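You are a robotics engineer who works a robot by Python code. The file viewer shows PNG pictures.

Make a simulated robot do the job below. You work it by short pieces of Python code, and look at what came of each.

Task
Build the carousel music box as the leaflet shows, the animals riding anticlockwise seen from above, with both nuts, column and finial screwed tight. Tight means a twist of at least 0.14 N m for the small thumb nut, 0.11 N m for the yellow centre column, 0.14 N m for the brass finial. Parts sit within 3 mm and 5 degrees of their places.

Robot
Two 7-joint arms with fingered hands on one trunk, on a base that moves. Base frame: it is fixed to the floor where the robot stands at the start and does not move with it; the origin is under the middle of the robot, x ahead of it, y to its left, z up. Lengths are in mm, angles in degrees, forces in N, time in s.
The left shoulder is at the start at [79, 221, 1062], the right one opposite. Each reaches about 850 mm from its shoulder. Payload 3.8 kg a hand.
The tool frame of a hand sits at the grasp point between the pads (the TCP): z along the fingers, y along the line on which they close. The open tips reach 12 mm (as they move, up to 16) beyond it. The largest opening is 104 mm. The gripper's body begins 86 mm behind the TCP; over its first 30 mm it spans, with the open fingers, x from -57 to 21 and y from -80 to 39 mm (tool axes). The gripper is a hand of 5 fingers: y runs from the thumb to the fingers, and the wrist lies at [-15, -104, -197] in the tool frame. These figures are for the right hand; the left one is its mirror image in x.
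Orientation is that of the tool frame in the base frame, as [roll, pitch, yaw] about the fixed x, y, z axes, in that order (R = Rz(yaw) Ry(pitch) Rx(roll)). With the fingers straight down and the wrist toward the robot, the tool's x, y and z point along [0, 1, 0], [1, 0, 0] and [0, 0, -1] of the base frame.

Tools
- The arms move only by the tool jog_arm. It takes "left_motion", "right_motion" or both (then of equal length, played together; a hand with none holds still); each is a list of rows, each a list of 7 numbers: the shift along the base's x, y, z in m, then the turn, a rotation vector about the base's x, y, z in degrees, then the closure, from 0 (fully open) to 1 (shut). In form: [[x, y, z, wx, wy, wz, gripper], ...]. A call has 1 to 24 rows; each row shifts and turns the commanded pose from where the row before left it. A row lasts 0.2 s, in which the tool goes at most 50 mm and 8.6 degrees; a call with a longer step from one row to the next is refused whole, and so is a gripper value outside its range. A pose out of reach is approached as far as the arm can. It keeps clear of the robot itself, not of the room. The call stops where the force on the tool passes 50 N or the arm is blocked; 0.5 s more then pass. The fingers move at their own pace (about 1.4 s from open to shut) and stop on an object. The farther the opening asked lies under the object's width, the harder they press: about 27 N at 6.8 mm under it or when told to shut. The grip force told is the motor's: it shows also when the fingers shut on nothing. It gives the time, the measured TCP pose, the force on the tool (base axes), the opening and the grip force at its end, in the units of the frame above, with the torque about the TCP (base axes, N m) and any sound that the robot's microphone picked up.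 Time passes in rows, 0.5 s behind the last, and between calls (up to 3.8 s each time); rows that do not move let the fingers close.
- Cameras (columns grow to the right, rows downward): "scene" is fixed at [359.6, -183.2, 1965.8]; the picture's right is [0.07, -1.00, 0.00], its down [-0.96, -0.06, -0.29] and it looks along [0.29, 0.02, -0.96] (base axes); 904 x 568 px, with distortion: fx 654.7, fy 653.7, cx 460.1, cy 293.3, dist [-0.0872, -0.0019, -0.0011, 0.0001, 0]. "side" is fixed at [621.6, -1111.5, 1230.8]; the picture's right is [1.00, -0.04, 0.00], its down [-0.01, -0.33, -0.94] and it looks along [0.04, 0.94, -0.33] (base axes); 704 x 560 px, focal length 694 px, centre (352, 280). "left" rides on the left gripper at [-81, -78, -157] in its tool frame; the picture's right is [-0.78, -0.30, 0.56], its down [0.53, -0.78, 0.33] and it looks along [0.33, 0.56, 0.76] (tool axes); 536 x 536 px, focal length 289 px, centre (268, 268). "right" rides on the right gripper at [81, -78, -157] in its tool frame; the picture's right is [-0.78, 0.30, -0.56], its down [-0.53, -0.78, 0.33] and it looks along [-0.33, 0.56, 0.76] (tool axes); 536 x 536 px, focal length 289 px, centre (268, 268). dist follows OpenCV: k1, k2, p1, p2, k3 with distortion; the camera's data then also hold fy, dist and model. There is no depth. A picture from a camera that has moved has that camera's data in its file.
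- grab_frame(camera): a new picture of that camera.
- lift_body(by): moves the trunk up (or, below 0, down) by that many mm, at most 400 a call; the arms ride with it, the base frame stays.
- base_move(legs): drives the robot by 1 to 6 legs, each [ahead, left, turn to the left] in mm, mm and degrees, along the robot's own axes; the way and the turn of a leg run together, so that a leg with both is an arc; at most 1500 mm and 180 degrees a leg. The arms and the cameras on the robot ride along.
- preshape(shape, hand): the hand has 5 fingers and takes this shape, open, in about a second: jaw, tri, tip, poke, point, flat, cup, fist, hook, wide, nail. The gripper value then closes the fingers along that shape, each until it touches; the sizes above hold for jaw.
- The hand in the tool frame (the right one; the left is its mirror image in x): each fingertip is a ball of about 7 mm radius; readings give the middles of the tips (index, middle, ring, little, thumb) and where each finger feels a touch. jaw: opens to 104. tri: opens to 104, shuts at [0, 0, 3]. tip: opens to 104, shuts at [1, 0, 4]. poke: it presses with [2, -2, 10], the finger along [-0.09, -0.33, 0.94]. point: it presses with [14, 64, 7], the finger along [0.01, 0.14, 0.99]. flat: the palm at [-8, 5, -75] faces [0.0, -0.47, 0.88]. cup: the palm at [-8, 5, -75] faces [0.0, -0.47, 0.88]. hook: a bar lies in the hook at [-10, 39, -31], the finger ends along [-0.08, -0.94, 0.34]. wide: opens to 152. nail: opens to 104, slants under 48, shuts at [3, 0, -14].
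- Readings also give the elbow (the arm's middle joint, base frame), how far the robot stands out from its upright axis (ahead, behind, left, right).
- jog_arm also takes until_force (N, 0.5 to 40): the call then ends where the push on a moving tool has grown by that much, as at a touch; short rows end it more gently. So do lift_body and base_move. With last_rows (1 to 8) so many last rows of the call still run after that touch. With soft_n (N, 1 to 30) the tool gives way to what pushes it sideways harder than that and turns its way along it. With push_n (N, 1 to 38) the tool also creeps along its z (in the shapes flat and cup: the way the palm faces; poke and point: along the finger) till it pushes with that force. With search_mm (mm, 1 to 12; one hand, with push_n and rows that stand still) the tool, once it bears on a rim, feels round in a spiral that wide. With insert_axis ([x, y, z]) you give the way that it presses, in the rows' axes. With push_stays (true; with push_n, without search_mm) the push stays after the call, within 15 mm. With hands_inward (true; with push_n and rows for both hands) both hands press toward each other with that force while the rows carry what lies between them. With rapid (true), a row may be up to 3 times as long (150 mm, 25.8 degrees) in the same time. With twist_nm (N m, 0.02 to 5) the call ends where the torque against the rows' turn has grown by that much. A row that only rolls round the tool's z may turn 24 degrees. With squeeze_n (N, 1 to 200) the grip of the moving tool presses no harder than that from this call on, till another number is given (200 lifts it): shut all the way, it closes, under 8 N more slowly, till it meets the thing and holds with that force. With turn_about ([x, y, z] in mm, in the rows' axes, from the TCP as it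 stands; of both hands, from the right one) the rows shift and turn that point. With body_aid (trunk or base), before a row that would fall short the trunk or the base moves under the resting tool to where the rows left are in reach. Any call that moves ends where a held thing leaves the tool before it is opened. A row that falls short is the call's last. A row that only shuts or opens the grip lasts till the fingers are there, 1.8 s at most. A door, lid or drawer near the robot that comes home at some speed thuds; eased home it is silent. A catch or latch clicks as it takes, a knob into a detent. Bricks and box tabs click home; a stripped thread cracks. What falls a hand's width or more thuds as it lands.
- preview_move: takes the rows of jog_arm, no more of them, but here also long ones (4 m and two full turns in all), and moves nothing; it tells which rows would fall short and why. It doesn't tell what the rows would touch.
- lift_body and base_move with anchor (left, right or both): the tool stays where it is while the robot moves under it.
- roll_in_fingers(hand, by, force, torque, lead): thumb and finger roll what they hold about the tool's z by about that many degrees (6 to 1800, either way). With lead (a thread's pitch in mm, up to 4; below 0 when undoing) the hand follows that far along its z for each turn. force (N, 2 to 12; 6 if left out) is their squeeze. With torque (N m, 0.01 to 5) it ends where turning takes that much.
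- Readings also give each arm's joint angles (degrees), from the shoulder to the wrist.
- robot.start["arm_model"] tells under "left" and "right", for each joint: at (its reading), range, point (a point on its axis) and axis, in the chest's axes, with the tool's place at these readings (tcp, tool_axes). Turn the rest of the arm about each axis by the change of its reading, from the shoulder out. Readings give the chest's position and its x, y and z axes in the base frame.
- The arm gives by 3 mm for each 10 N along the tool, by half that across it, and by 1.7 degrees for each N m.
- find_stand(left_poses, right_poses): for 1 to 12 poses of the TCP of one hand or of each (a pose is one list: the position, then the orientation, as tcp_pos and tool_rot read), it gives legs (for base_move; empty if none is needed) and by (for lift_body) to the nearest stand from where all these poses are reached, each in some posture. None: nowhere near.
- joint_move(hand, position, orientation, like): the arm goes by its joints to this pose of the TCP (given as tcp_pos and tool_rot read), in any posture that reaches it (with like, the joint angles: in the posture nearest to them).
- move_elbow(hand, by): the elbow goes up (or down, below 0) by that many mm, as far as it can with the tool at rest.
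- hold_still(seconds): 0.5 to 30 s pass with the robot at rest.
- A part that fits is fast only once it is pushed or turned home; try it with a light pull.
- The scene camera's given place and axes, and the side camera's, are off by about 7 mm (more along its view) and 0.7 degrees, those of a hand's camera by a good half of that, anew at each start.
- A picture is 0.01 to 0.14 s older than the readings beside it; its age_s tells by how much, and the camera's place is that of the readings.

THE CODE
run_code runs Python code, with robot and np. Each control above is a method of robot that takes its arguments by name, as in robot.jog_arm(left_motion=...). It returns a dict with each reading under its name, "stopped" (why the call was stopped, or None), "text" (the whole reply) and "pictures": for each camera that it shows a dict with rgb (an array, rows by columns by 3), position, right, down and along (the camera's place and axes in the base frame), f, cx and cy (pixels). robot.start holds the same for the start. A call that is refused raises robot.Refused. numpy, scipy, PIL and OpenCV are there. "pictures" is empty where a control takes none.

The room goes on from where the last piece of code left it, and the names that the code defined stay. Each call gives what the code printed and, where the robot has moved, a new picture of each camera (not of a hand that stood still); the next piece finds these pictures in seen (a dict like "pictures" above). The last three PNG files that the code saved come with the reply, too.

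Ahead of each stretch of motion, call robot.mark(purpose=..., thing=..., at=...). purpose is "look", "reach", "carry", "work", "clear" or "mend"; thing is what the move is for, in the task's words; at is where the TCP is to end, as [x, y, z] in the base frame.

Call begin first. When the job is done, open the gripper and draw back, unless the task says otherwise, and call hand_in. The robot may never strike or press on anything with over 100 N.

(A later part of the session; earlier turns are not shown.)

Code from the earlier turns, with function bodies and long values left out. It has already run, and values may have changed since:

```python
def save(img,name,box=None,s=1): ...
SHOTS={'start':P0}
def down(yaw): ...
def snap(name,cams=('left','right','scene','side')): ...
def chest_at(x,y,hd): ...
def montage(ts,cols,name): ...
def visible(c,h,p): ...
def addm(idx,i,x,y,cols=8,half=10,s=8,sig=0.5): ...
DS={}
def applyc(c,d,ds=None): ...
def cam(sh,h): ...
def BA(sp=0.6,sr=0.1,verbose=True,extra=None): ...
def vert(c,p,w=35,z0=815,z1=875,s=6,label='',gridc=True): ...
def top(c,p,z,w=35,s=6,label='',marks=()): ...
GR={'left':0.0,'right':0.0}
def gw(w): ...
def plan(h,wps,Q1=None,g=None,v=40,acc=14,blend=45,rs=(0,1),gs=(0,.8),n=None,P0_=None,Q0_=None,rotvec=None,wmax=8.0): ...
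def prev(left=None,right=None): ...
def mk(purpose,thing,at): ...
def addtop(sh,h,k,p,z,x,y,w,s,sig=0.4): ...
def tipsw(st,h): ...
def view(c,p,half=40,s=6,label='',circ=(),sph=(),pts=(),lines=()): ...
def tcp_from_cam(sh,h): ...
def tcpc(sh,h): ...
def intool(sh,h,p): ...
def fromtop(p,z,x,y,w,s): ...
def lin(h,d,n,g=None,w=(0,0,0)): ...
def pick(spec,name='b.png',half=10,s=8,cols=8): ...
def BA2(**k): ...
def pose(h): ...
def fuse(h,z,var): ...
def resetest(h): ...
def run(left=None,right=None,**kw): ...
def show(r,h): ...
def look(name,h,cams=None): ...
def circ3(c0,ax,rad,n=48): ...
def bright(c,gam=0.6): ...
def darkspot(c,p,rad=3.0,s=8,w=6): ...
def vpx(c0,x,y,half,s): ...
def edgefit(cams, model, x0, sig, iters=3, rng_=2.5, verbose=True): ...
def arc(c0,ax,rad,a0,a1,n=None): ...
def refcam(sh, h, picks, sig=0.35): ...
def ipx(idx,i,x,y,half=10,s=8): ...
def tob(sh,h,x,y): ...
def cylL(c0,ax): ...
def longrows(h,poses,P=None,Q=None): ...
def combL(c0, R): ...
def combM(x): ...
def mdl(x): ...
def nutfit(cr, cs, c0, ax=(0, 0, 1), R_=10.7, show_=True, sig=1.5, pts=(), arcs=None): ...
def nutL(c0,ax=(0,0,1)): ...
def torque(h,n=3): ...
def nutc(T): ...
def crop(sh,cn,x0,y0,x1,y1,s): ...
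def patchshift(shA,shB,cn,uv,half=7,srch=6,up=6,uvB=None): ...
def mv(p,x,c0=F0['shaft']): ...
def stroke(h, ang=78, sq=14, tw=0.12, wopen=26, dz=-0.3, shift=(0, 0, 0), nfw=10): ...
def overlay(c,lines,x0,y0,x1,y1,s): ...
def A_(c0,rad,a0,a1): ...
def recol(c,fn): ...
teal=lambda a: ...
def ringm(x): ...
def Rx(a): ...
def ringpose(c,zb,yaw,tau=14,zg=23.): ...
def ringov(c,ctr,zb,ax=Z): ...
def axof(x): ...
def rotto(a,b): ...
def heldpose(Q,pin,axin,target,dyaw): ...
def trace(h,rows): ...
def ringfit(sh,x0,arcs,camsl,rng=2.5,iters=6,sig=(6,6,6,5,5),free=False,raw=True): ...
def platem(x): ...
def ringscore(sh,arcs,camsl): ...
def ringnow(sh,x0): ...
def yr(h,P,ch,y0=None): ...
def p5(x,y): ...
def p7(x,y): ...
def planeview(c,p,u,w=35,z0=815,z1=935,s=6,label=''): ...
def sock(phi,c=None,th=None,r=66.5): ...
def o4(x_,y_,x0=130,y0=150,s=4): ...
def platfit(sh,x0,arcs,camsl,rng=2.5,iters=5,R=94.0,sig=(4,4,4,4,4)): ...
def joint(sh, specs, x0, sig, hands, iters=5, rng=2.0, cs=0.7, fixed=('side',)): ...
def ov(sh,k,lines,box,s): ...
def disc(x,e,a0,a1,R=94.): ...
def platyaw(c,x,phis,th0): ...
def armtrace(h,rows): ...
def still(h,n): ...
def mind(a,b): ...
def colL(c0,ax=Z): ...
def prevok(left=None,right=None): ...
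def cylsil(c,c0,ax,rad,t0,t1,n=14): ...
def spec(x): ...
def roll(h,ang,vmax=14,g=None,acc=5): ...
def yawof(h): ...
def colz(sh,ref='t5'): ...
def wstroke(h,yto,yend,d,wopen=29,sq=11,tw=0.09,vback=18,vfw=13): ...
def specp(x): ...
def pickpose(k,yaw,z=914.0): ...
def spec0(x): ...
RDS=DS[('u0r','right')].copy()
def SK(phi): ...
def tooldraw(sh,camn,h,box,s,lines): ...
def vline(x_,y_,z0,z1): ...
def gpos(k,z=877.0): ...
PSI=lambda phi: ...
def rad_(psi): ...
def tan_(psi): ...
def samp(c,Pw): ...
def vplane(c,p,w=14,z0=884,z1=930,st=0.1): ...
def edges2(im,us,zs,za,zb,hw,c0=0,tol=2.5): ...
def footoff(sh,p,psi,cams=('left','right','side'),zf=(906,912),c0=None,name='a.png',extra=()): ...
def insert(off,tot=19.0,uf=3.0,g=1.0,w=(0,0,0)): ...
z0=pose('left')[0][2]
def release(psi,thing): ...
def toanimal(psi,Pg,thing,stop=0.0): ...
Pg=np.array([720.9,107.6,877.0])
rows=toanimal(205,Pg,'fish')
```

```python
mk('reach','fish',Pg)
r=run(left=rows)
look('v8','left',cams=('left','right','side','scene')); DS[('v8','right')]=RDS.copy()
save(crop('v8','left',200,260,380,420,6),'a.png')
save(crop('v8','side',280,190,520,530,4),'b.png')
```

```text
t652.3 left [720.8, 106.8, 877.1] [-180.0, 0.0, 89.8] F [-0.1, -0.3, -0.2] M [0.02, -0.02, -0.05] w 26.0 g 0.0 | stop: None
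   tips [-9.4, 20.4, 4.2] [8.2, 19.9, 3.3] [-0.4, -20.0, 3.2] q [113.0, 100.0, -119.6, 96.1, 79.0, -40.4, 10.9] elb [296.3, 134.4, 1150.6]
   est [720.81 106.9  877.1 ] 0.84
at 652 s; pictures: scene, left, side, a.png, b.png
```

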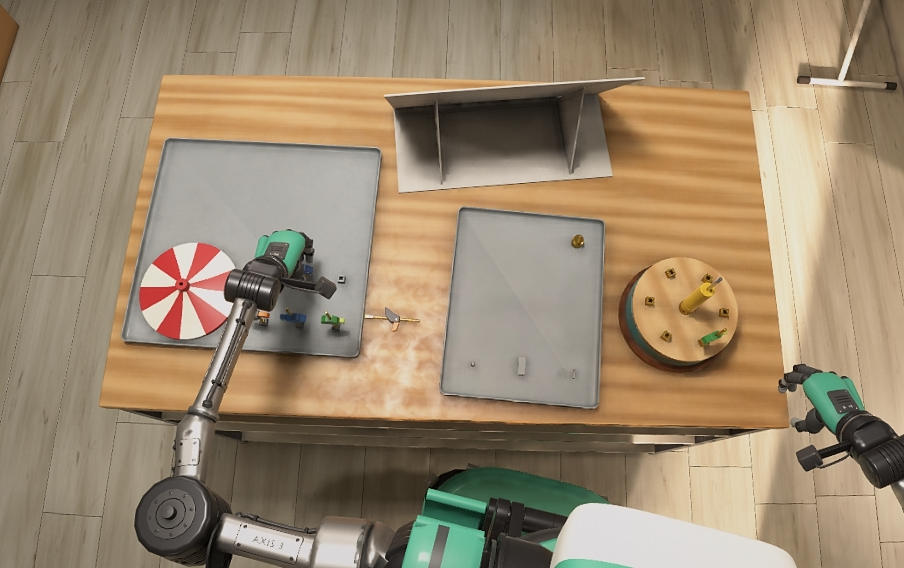

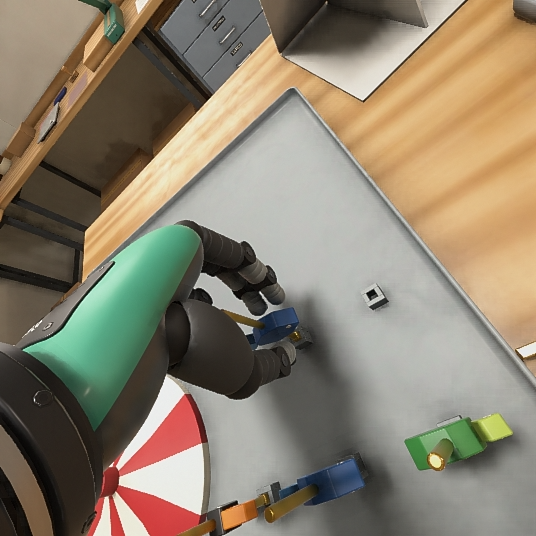

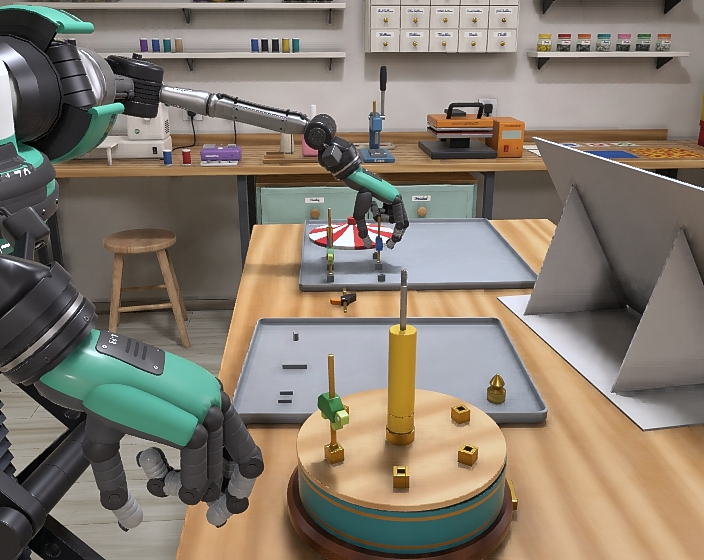

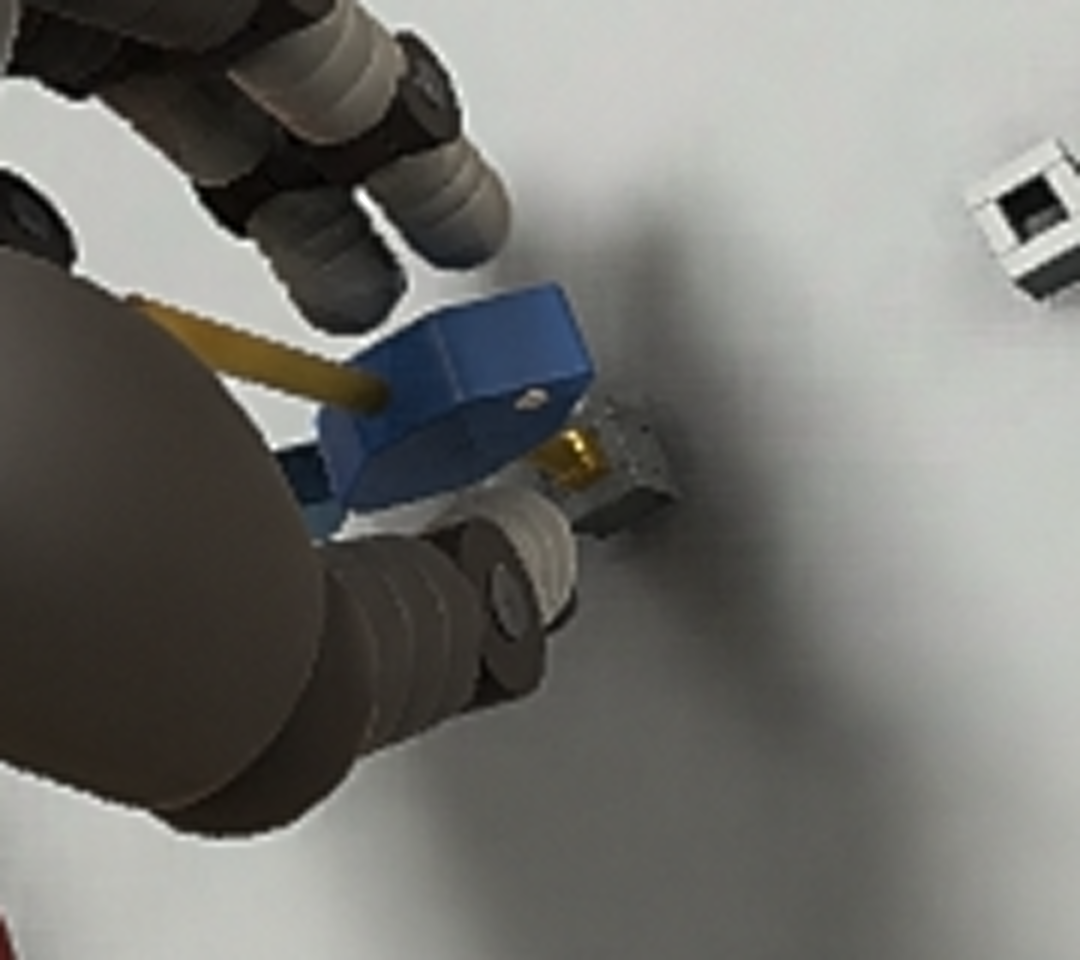

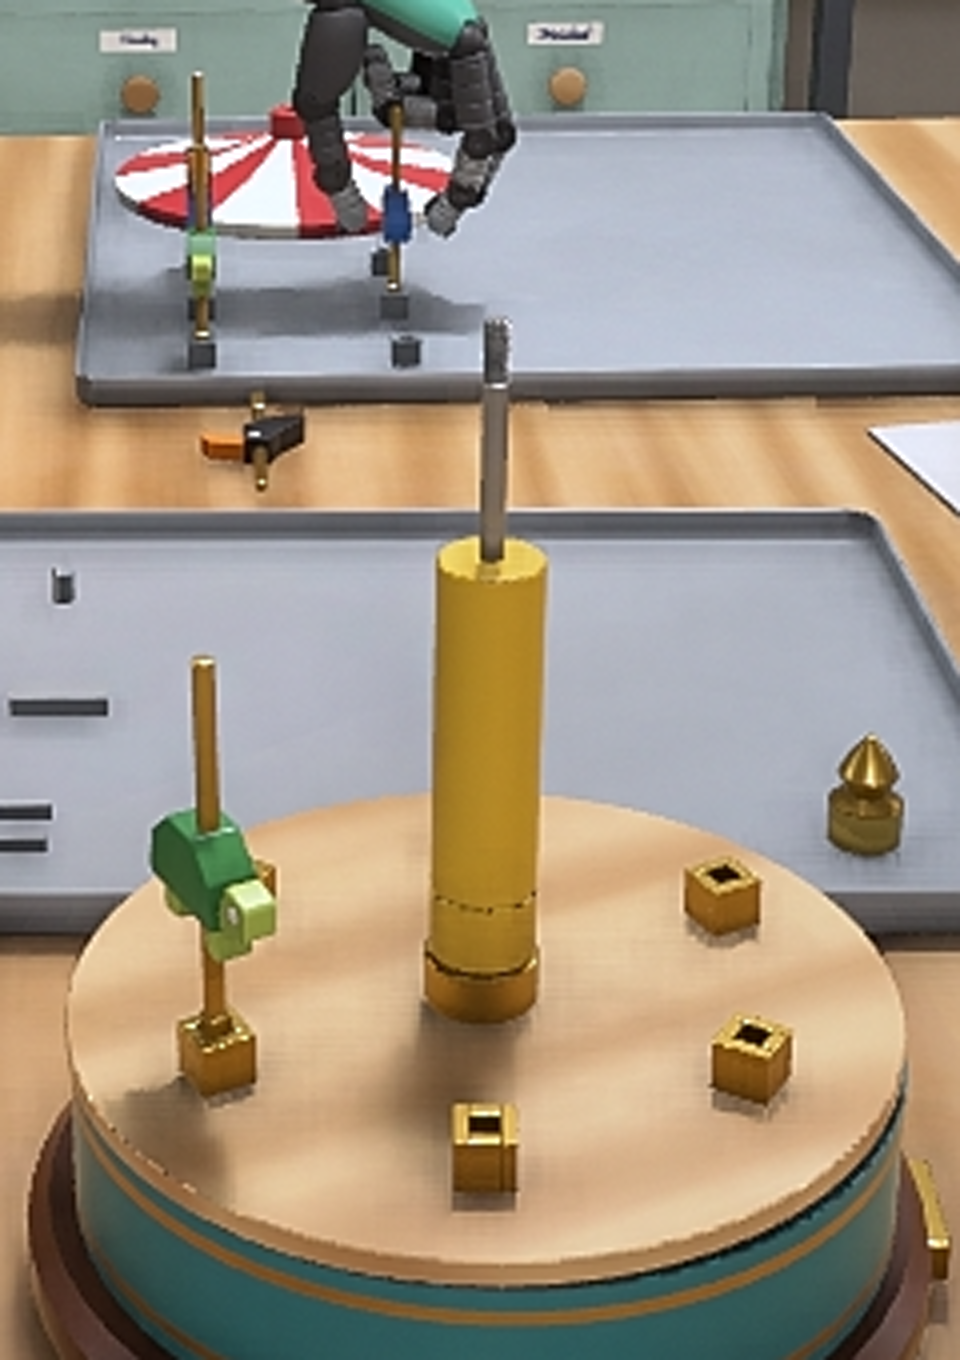

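```python
def gripit(d=(0,0,0),sq=10):
    rows=[[0,0,0,0,0,0,1.0]]
    if np.any(d): rows=[[d[0]/1000,d[1]/1000,d[2]/1000,0,0,0,gw(20)]]+rows
    r=run(left=rows,squeeze_n=sq); GR['left']=1.0; return r
def carryrows(Ph,Q,psi,via=()):
    P=pose('left')[0]
    up=[[0,0,d/1000,0,0,0,1.0] for d in (2,4,6,9)]
    P1=P+[0,0,21]
    wps=[P1+[0,0,30],*via]
    wps+=[Ph+[0,70,24]+rad_(psi)*8,Ph+[0,8,13]+rad_(psi)*3,Ph]
    rows=plan('left',wps,Q,v=40,acc=9,rs=(0.15,0.82),P0_=P1)
    return up+rows
r=gripit((0.7,0,0))
psi=145.0; Q=down(psi-90); FT=np.array([3.3,-1.5,54.3]); Ph=SK(150)+[0,0,5.0]-Q@FT
rows=carryrows(Ph,Q,psi,via=[np.array([712,20,965.])])
print(Ph,len(rows),prevok(left=rows))
print(np.round([t[0] for t in trace('left',rows)]).tolist())
look('v9','left'); save(crop('v9','left',200,260,380,420,6),'a.png')
```

```text
t654.2 left [720.7, 106.8, 876.8] [-180.0, 0.0, 89.8] F [0.9, 0.3, 0.0] M [-0.01, 0.03, 0.0] w 9.5 g 9.9 | stop: None
   tips [-9.2, 11.0, 4.8] [8.3, 10.5, 3.1] [0.6, -11.7, 2.8] q [113.0, 100.0, -119.6, 96.0, 78.9, -40.3, 10.9] elb [296.3, 134.4, 1150.6]
   * left_touch : [[-9.1, 5.8, 4.6], [7.8, 7.0, 5.0], None, None, [0.1, -5.8, 2.9]]
   est [721.26 106.44 877.1 ] 0.52
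[ 633.3  -535.34  957.7 ] 25 True
[[721.0, 106.0, 879.0], [721.0, 106.0, 883.0], [721.0, 106.0, 889.0], [721.0, 106.0, 898.0], [721.0, 106.0, 907.0], [721.0, 101.0, 923.0], [718.0, 80.0, 939.0], [715.0, 48.0, 953.0], [710.0, 10.0, 963.0], [703.0, -28.0, 967.0], [697.0, -67.0, 968.0], [690.0, -105.0, 969.0], [683.0, -144.0, 971.0], [676.0, -183.0, 972.0], [669.0, -221.0, 973.0], [662.0, -260.0, 975.0], [656.0, -298.0, 976.0], [649.0, -337.0, 977.0], [642.0, -376.0, 979.0], [635.0, -414.0, 980.0], [630.0, -453.0, 980.0], [629.0, -488.0, 977.0], [630.0, -514.0, 972.0], [632.0, -530.0, 965.0], [633.0, -535.0, 958.0]]
at 654 s; pictures: scene, left, side, a.png
```

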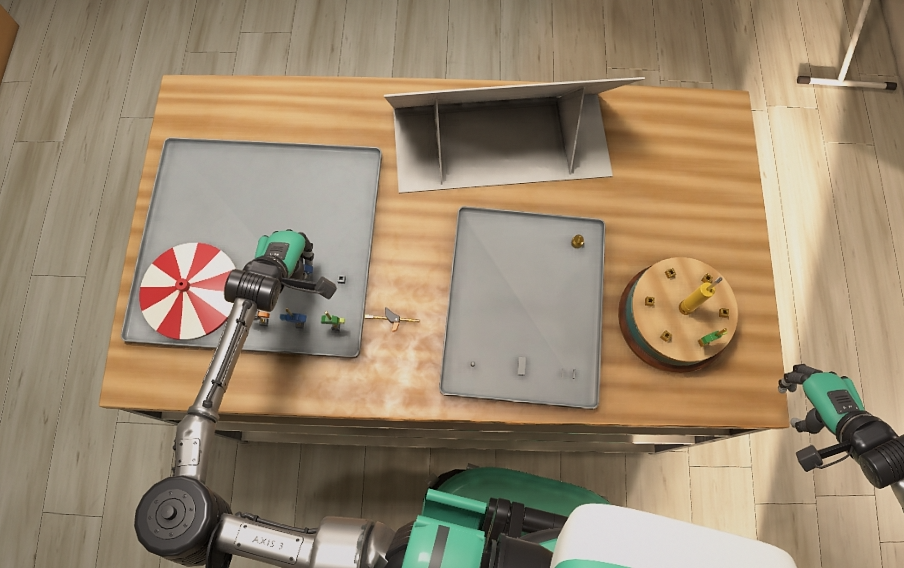

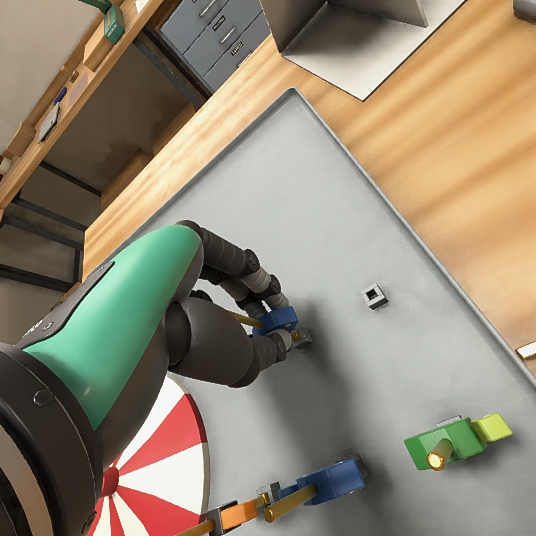

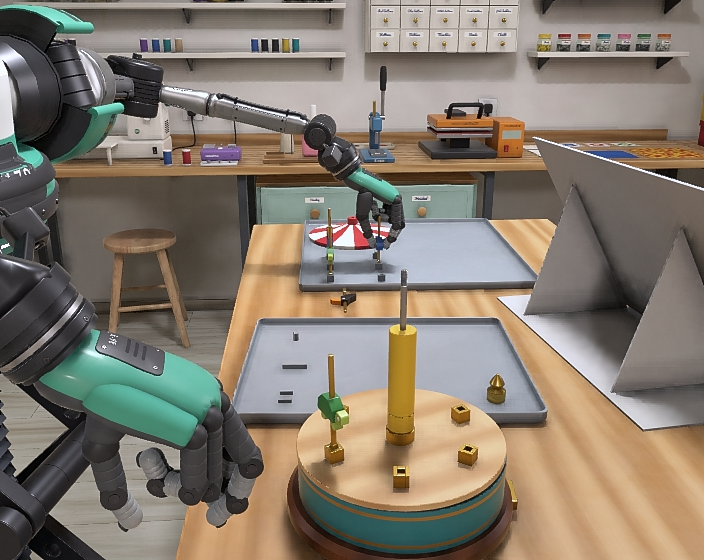

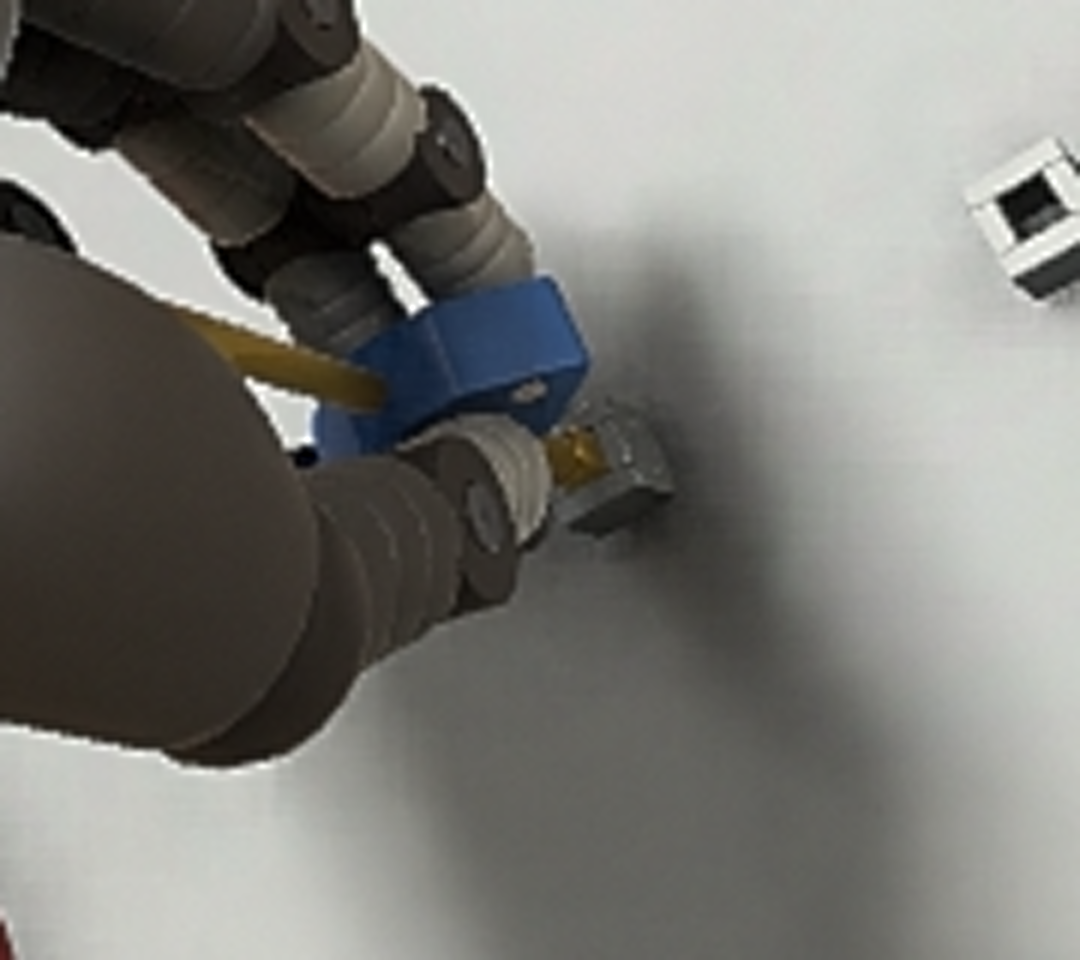

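```python
def carryrows(Ph,Q,psi,via=(),v=40,appr=None):
    P=pose('left')[0]
    up=[[0,0,d/1000,0,0,0,1.0] for d in (2.5,5,8.5)]
    P1=P+[0,0,16]
    wps=[P1+[0,0,35],*via]
    wps+=[Ph+[0,70,24]+rad_(psi)*8,Ph+[0,8,13]+rad_(psi)*3,Ph] if appr is None else [*appr,Ph]
    rows=plan('left',wps,Q,v=v,acc=9,rs=(0.15,0.82),P0_=P1)
    return up+rows
rows=carryrows(Ph,Q,psi,via=[np.array([712,20,965.])]); print(len(rows))
mk('carry','fish',Ph-[0,0,17])
assert prevok(left=rows)
r=run(left=rows)
look('va','left',cams=('left','right','side','scene')); DS[('va','right')]=RDS.copy()
off=footoff('va',SK(150),145)
```

```text
24
t659.4 left [633.5, -533.5, 958.6] [-179.9, -0.2, 55.2] F [-0.5, -0.2, 0.4] M [0.02, 0.03, 0.02] w 10.2 g 10.0 | stop: None
   tips [-8.2, 10.6, 2.8] [8.2, 10.0, 3.2] [-0.3, -10.3, 1.7] q [108.2, 18.7, -104.8, 105.5, 62.0, -61.4, 73.1] elb [550.7, -141.2, 1227.6]
   * left_touch : [[-7.5, 5.7, 2.9], [9.6, 4.8, 3.5], None, None, [0.2, -6.0, 2.3]]
   est [ 633.48 -533.71  958.5 ] 0.84
left u [ 0.24 -0.97] sock [-9.68  8.31] w 12.7 foot [-5.36  2.3 ] w 5.4 off -0.85
right u [ 0.52 -0.85] sock [-8.15  8.38] w 12.5 foot [-4.2   2.89] w 5.4 off -0.77
side u [ 1.   -0.02] sock [-6.67  8.83] w 11.2 foot [-4.38  3.85] w 5.9 off -1.34
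foot - socket [-1.27  0.37] res [ 0.18 -0.21  0.07]
at 659 s; pictures: scene, left, side, a.png
```

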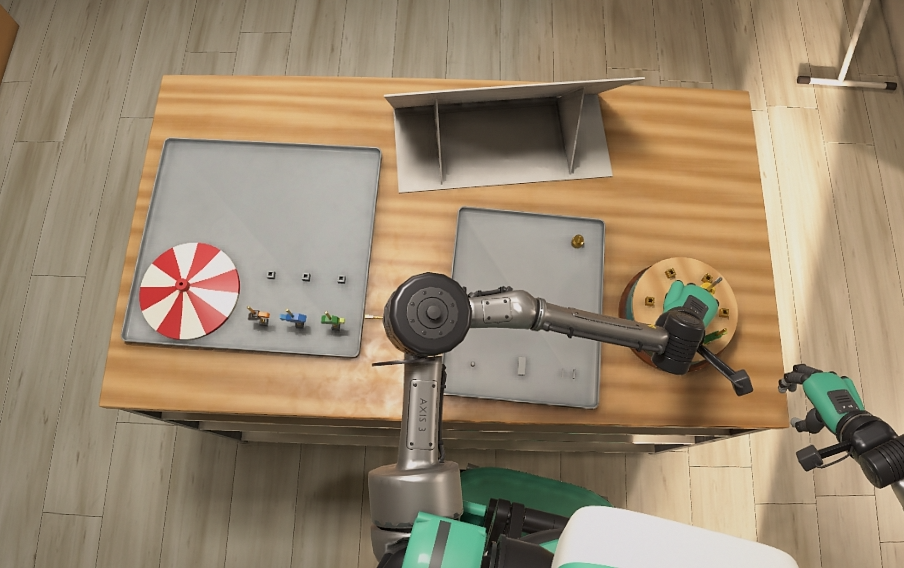

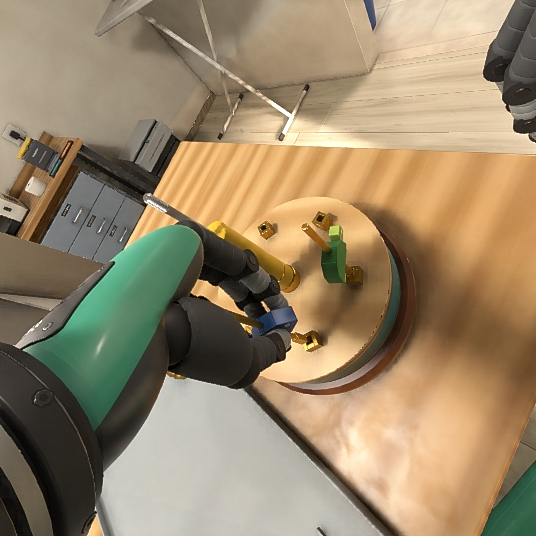

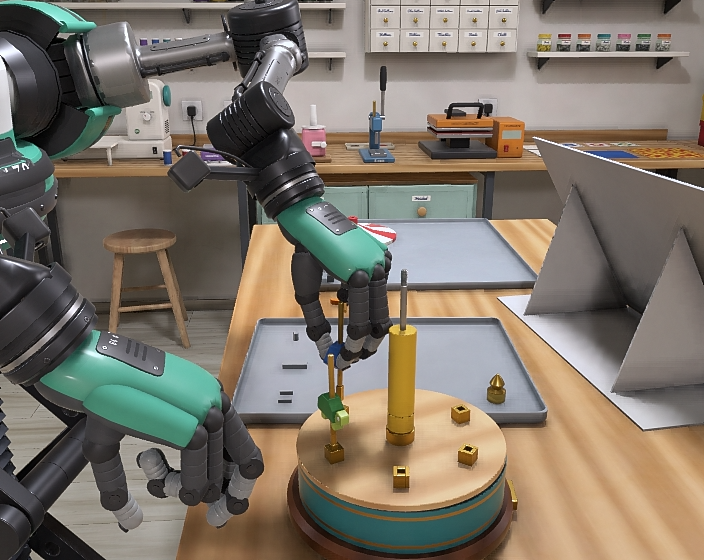

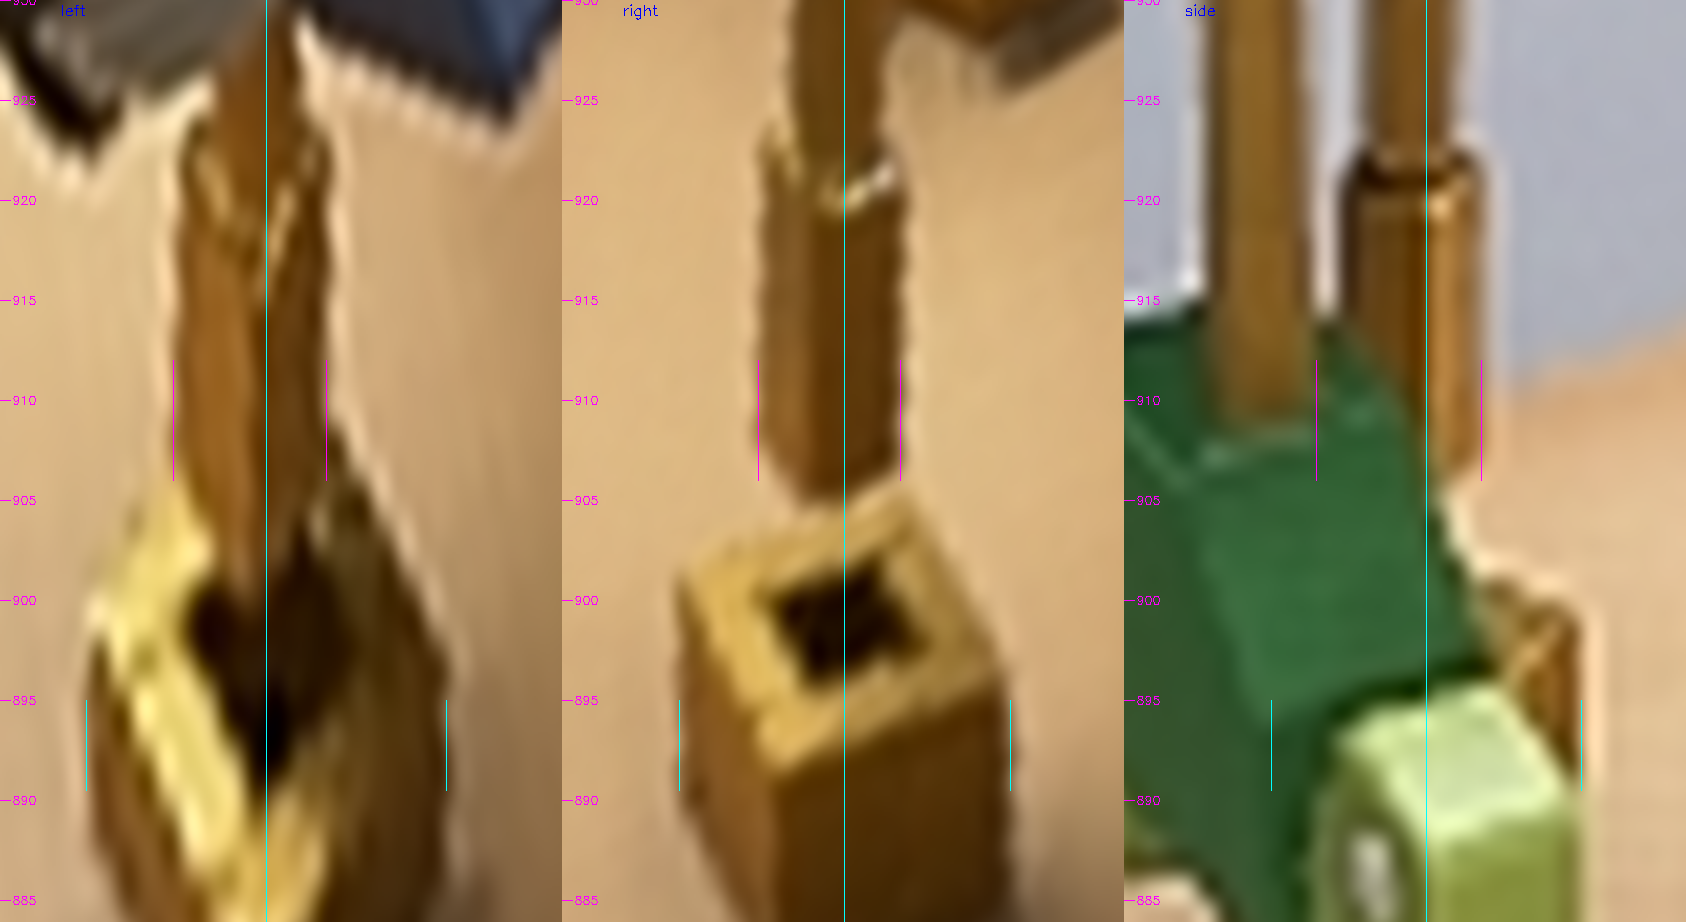

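```python
def insert(off,tot=19.0,uf=2.5,g=1.0,w=(0,0,0),first=2.0):
    n=int(np.ceil((tot-first)/2.0)); st=(tot-first)/n
    rows=[[-off[0]/2000,-off[1]/2000,-first/2000,w[0]/2,w[1]/2,w[2]/2,g]]*2+[[0,0,-st/1000,0,0,0,g]]*n
    return run(left=rows,until_force=uf)
z0=pose('left')[0][2]
r=insert([0.05,0.9],tot=21.8,first=4)
look('vb','left',cams=('left','right','side','scene')); DS[('vb','right')]=RDS.copy()
print('dz',pose('left')[0][2]-z0)
off=footoff('vb',SK(150),145,zf=(907,912))
```

```text
t662.3 left [632.2, -535.5, 938.0] [180.0, -0.2, 55.2] F [-0.1, 0.1, 1.7] M [-0.02, -0.02, -0.02] w 10.4 g 10.3 | stop: stopped in row 11 (left hand): the force on the tool changed by as much as was asked; the commanded pose now lies on the row's line, as far along as the tool got
   tips [-8.2, 10.6, 2.8] [8.2, 10.0, 3.2] [0.2, -11.8, 1.9] q [106.0, 18.1, -106.0, 105.2, 58.8, -60.5, 74.7] elb [555.0, -141.6, 1216.4]
   * left_touch : [[-8.3, 5.7, 2.9], [9.4, 5.1, 3.2], None, None, [-0.2, -6.0, 2.4]]
   est [ 632.2 -535.5  938. ] 0.89
dz -20.648485027110723
left u [ 0.24 -0.97] sock [-9.24  8.69] w 12.7 foot [-6.77  1.85] w 6.1 off -2.19
right u [ 0.52 -0.86] sock [-8.11  8.56] w 12.6 foot [-1.97  2.64] w 3.5 off 0.11
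side u [ 1.   -0.02] sock [-7.4   8.84] w 11.7 foot [-2.45  3.32] w 4.2 off -0.29
foot - socket [0.08 1.25] res [ 0.99 -1.14  0.35]
at 662 s; pictures: scene, left, side, a.png
```

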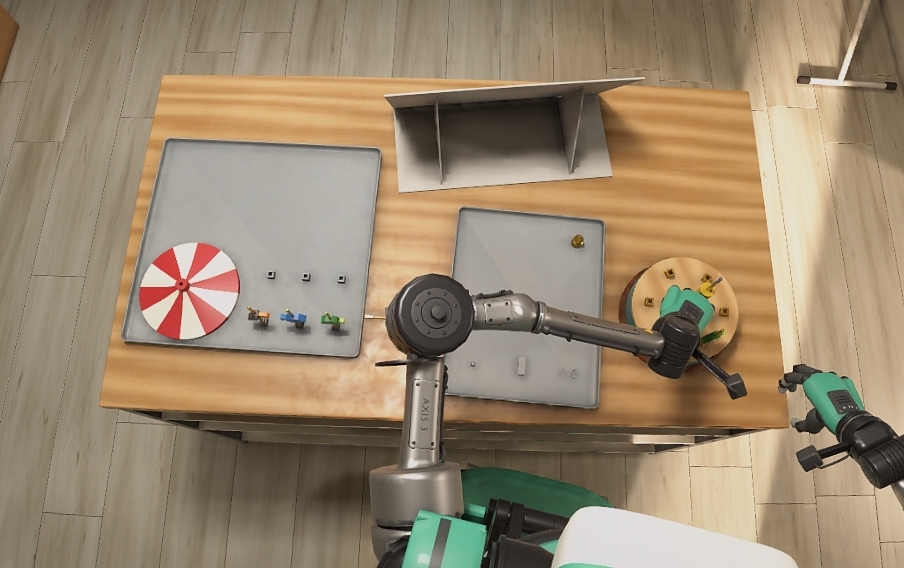

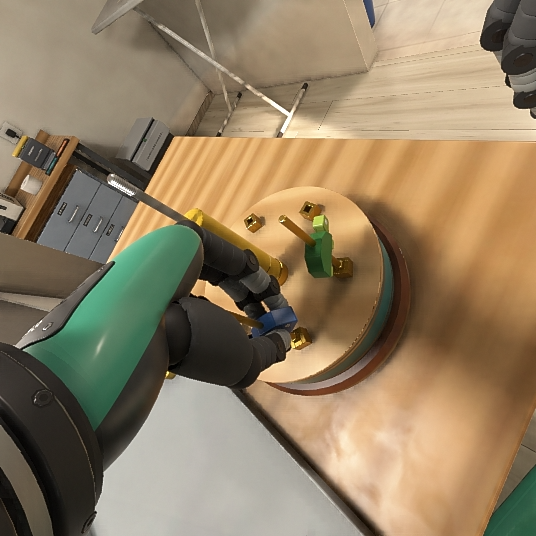

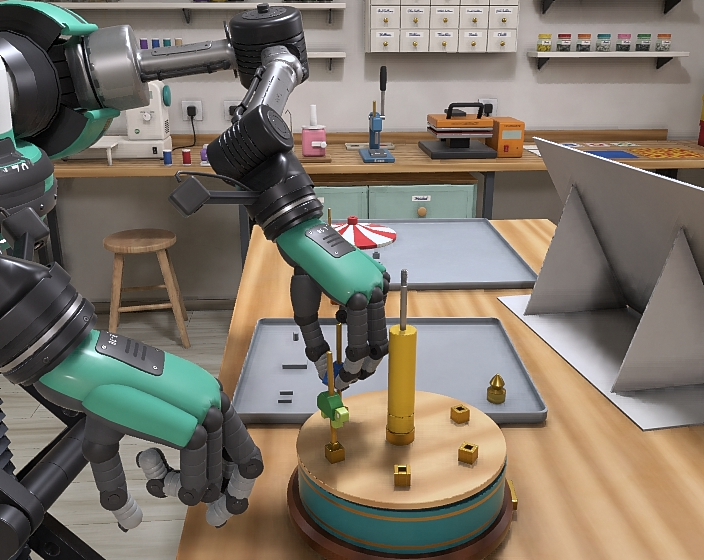

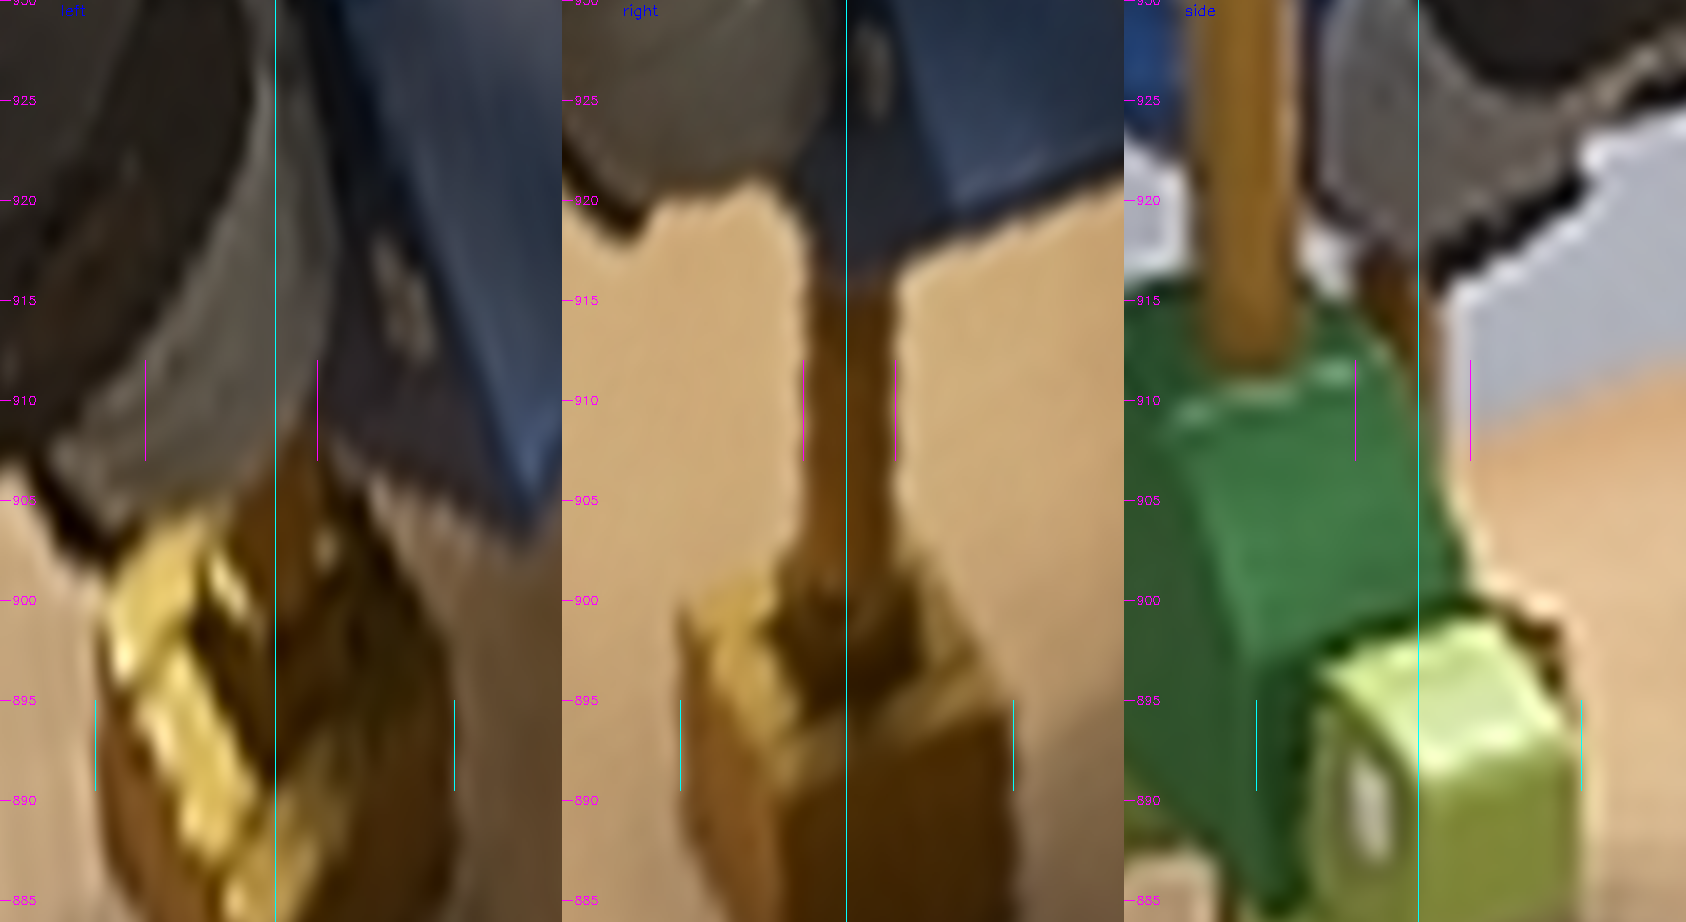

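```python
ts=[]
for sh in ('v2','v3'):
    t=top(cam(sh,'left'),[652,-45,826],832,w=45,s=10,label=sh+' z832'); ts.append(t)
montage(ts,2,'a.png')
print(cam('v2','left')['position'],cam('v3','left')['position'])
print(fromtop([652,-45,826],832,0,0,45,10),fromtop([652,-45,826],832,900,0,45,10))
```

```text
[ 641.48  -39.53 1041.31] [ 641.5   -39.46 1073.75]
[697.   0. 832.] [697.   0. 832.]
at 662 s; pictures: a.png
```

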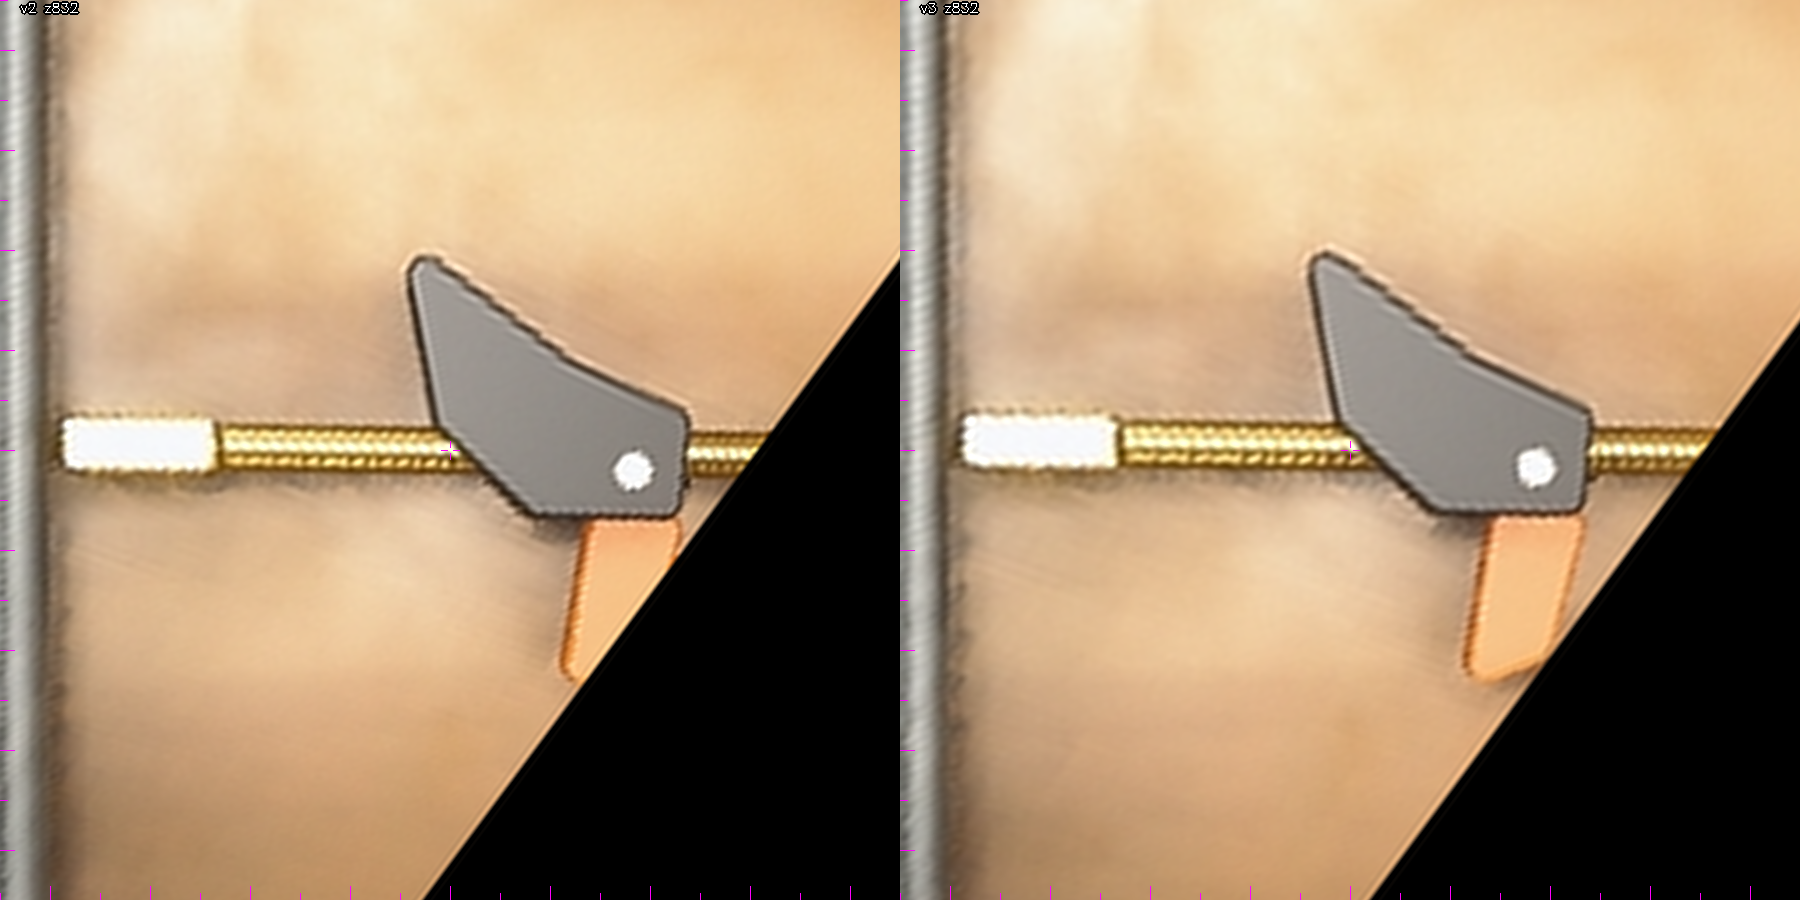

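```python
r=release(145,'fish'); GR['left']=gw(21)
Pg=np.array([630.9,179.0,874.0])
rows=toanimal(145,Pg,'toucan')
print(len(rows),prevok(left=rows))
T=np.round([t[0] for t in trace('left',rows)]); print(T.tolist())
if len(rows)<=24 and prevok(left=rows):
    mk('reach','toucan',Pg)
    r=run(left=rows)
    look('vc','left',cams=('left','right','side','scene')); DS[('vc','right')]=RDS.copy()
    save(crop('vc','left',200,260,380,420,6),'a.png')
    save(crop('vc','side',280,190,520,530,4),'b.png')
```

```text
t663.8 left [632.3, -535.4, 937.5] [180.0, -0.2, 55.2] F [0.0, 0.2, -0.7] M [0.01, 0.0, -0.03] w 22.7 g 0.0 | stop: None
   tips [-8.4, 17.7, 2.9] [9.3, 17.4, 3.4] [0.4, -18.4, 2.6] q [105.9, 18.1, -106.0, 105.2, 58.7, -60.5, 74.7] elb [555.0, -141.6, 1216.4]
   * left_mean force : [0.01, 0.09, 0.57]
   est [ 633.24 -535.66  937.83] 0.63
23 True
[[633.0, -536.0, 947.0], [633.0, -535.0, 966.0], [634.0, -528.0, 994.0], [635.0, -495.0, 1010.0], [634.0, -451.0, 1010.0], [634.0, -408.0, 1009.0], [634.0, -364.0, 1009.0], [634.0, -320.0, 1008.0], [633.0, -276.0, 1007.0], [633.0, -232.0, 1006.0], [633.0, -188.0, 1005.0], [633.0, -144.0, 1004.0], [632.0, -101.0, 1003.0], [632.0, -57.0, 1002.0], [632.0, -13.0, 1001.0], [631.0, 31.0, 999.0], [631.0, 74.0, 992.0], [631.0, 116.0, 979.0], [631.0, 157.0, 962.0], [631.0, 176.0, 931.0], [631.0, 179.0, 903.0], [631.0, 179.0, 884.0], [631.0, 179.0, 874.0]]
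t668.8 left [629.2, 179.9, 874.2] [-180.0, -0.1, 89.5] F [0.7, -0.9, 0.0] M [0.0, 0.01, -0.02] w 27.6 g 0.0 | stop: None
   tips [-8.7, 19.2, 3.1] [8.9, 20.7, 4.2] [-0.3, -20.0, 2.7] q [120.7, 119.5, -119.8, 97.9, 83.8, -47.1, -11.1] elb [203.6, 123.2, 1116.0]
   est [629.37 179.81 874.18] 0.85
at 669 s; pictures: scene, left, side, a.png, b.png
```

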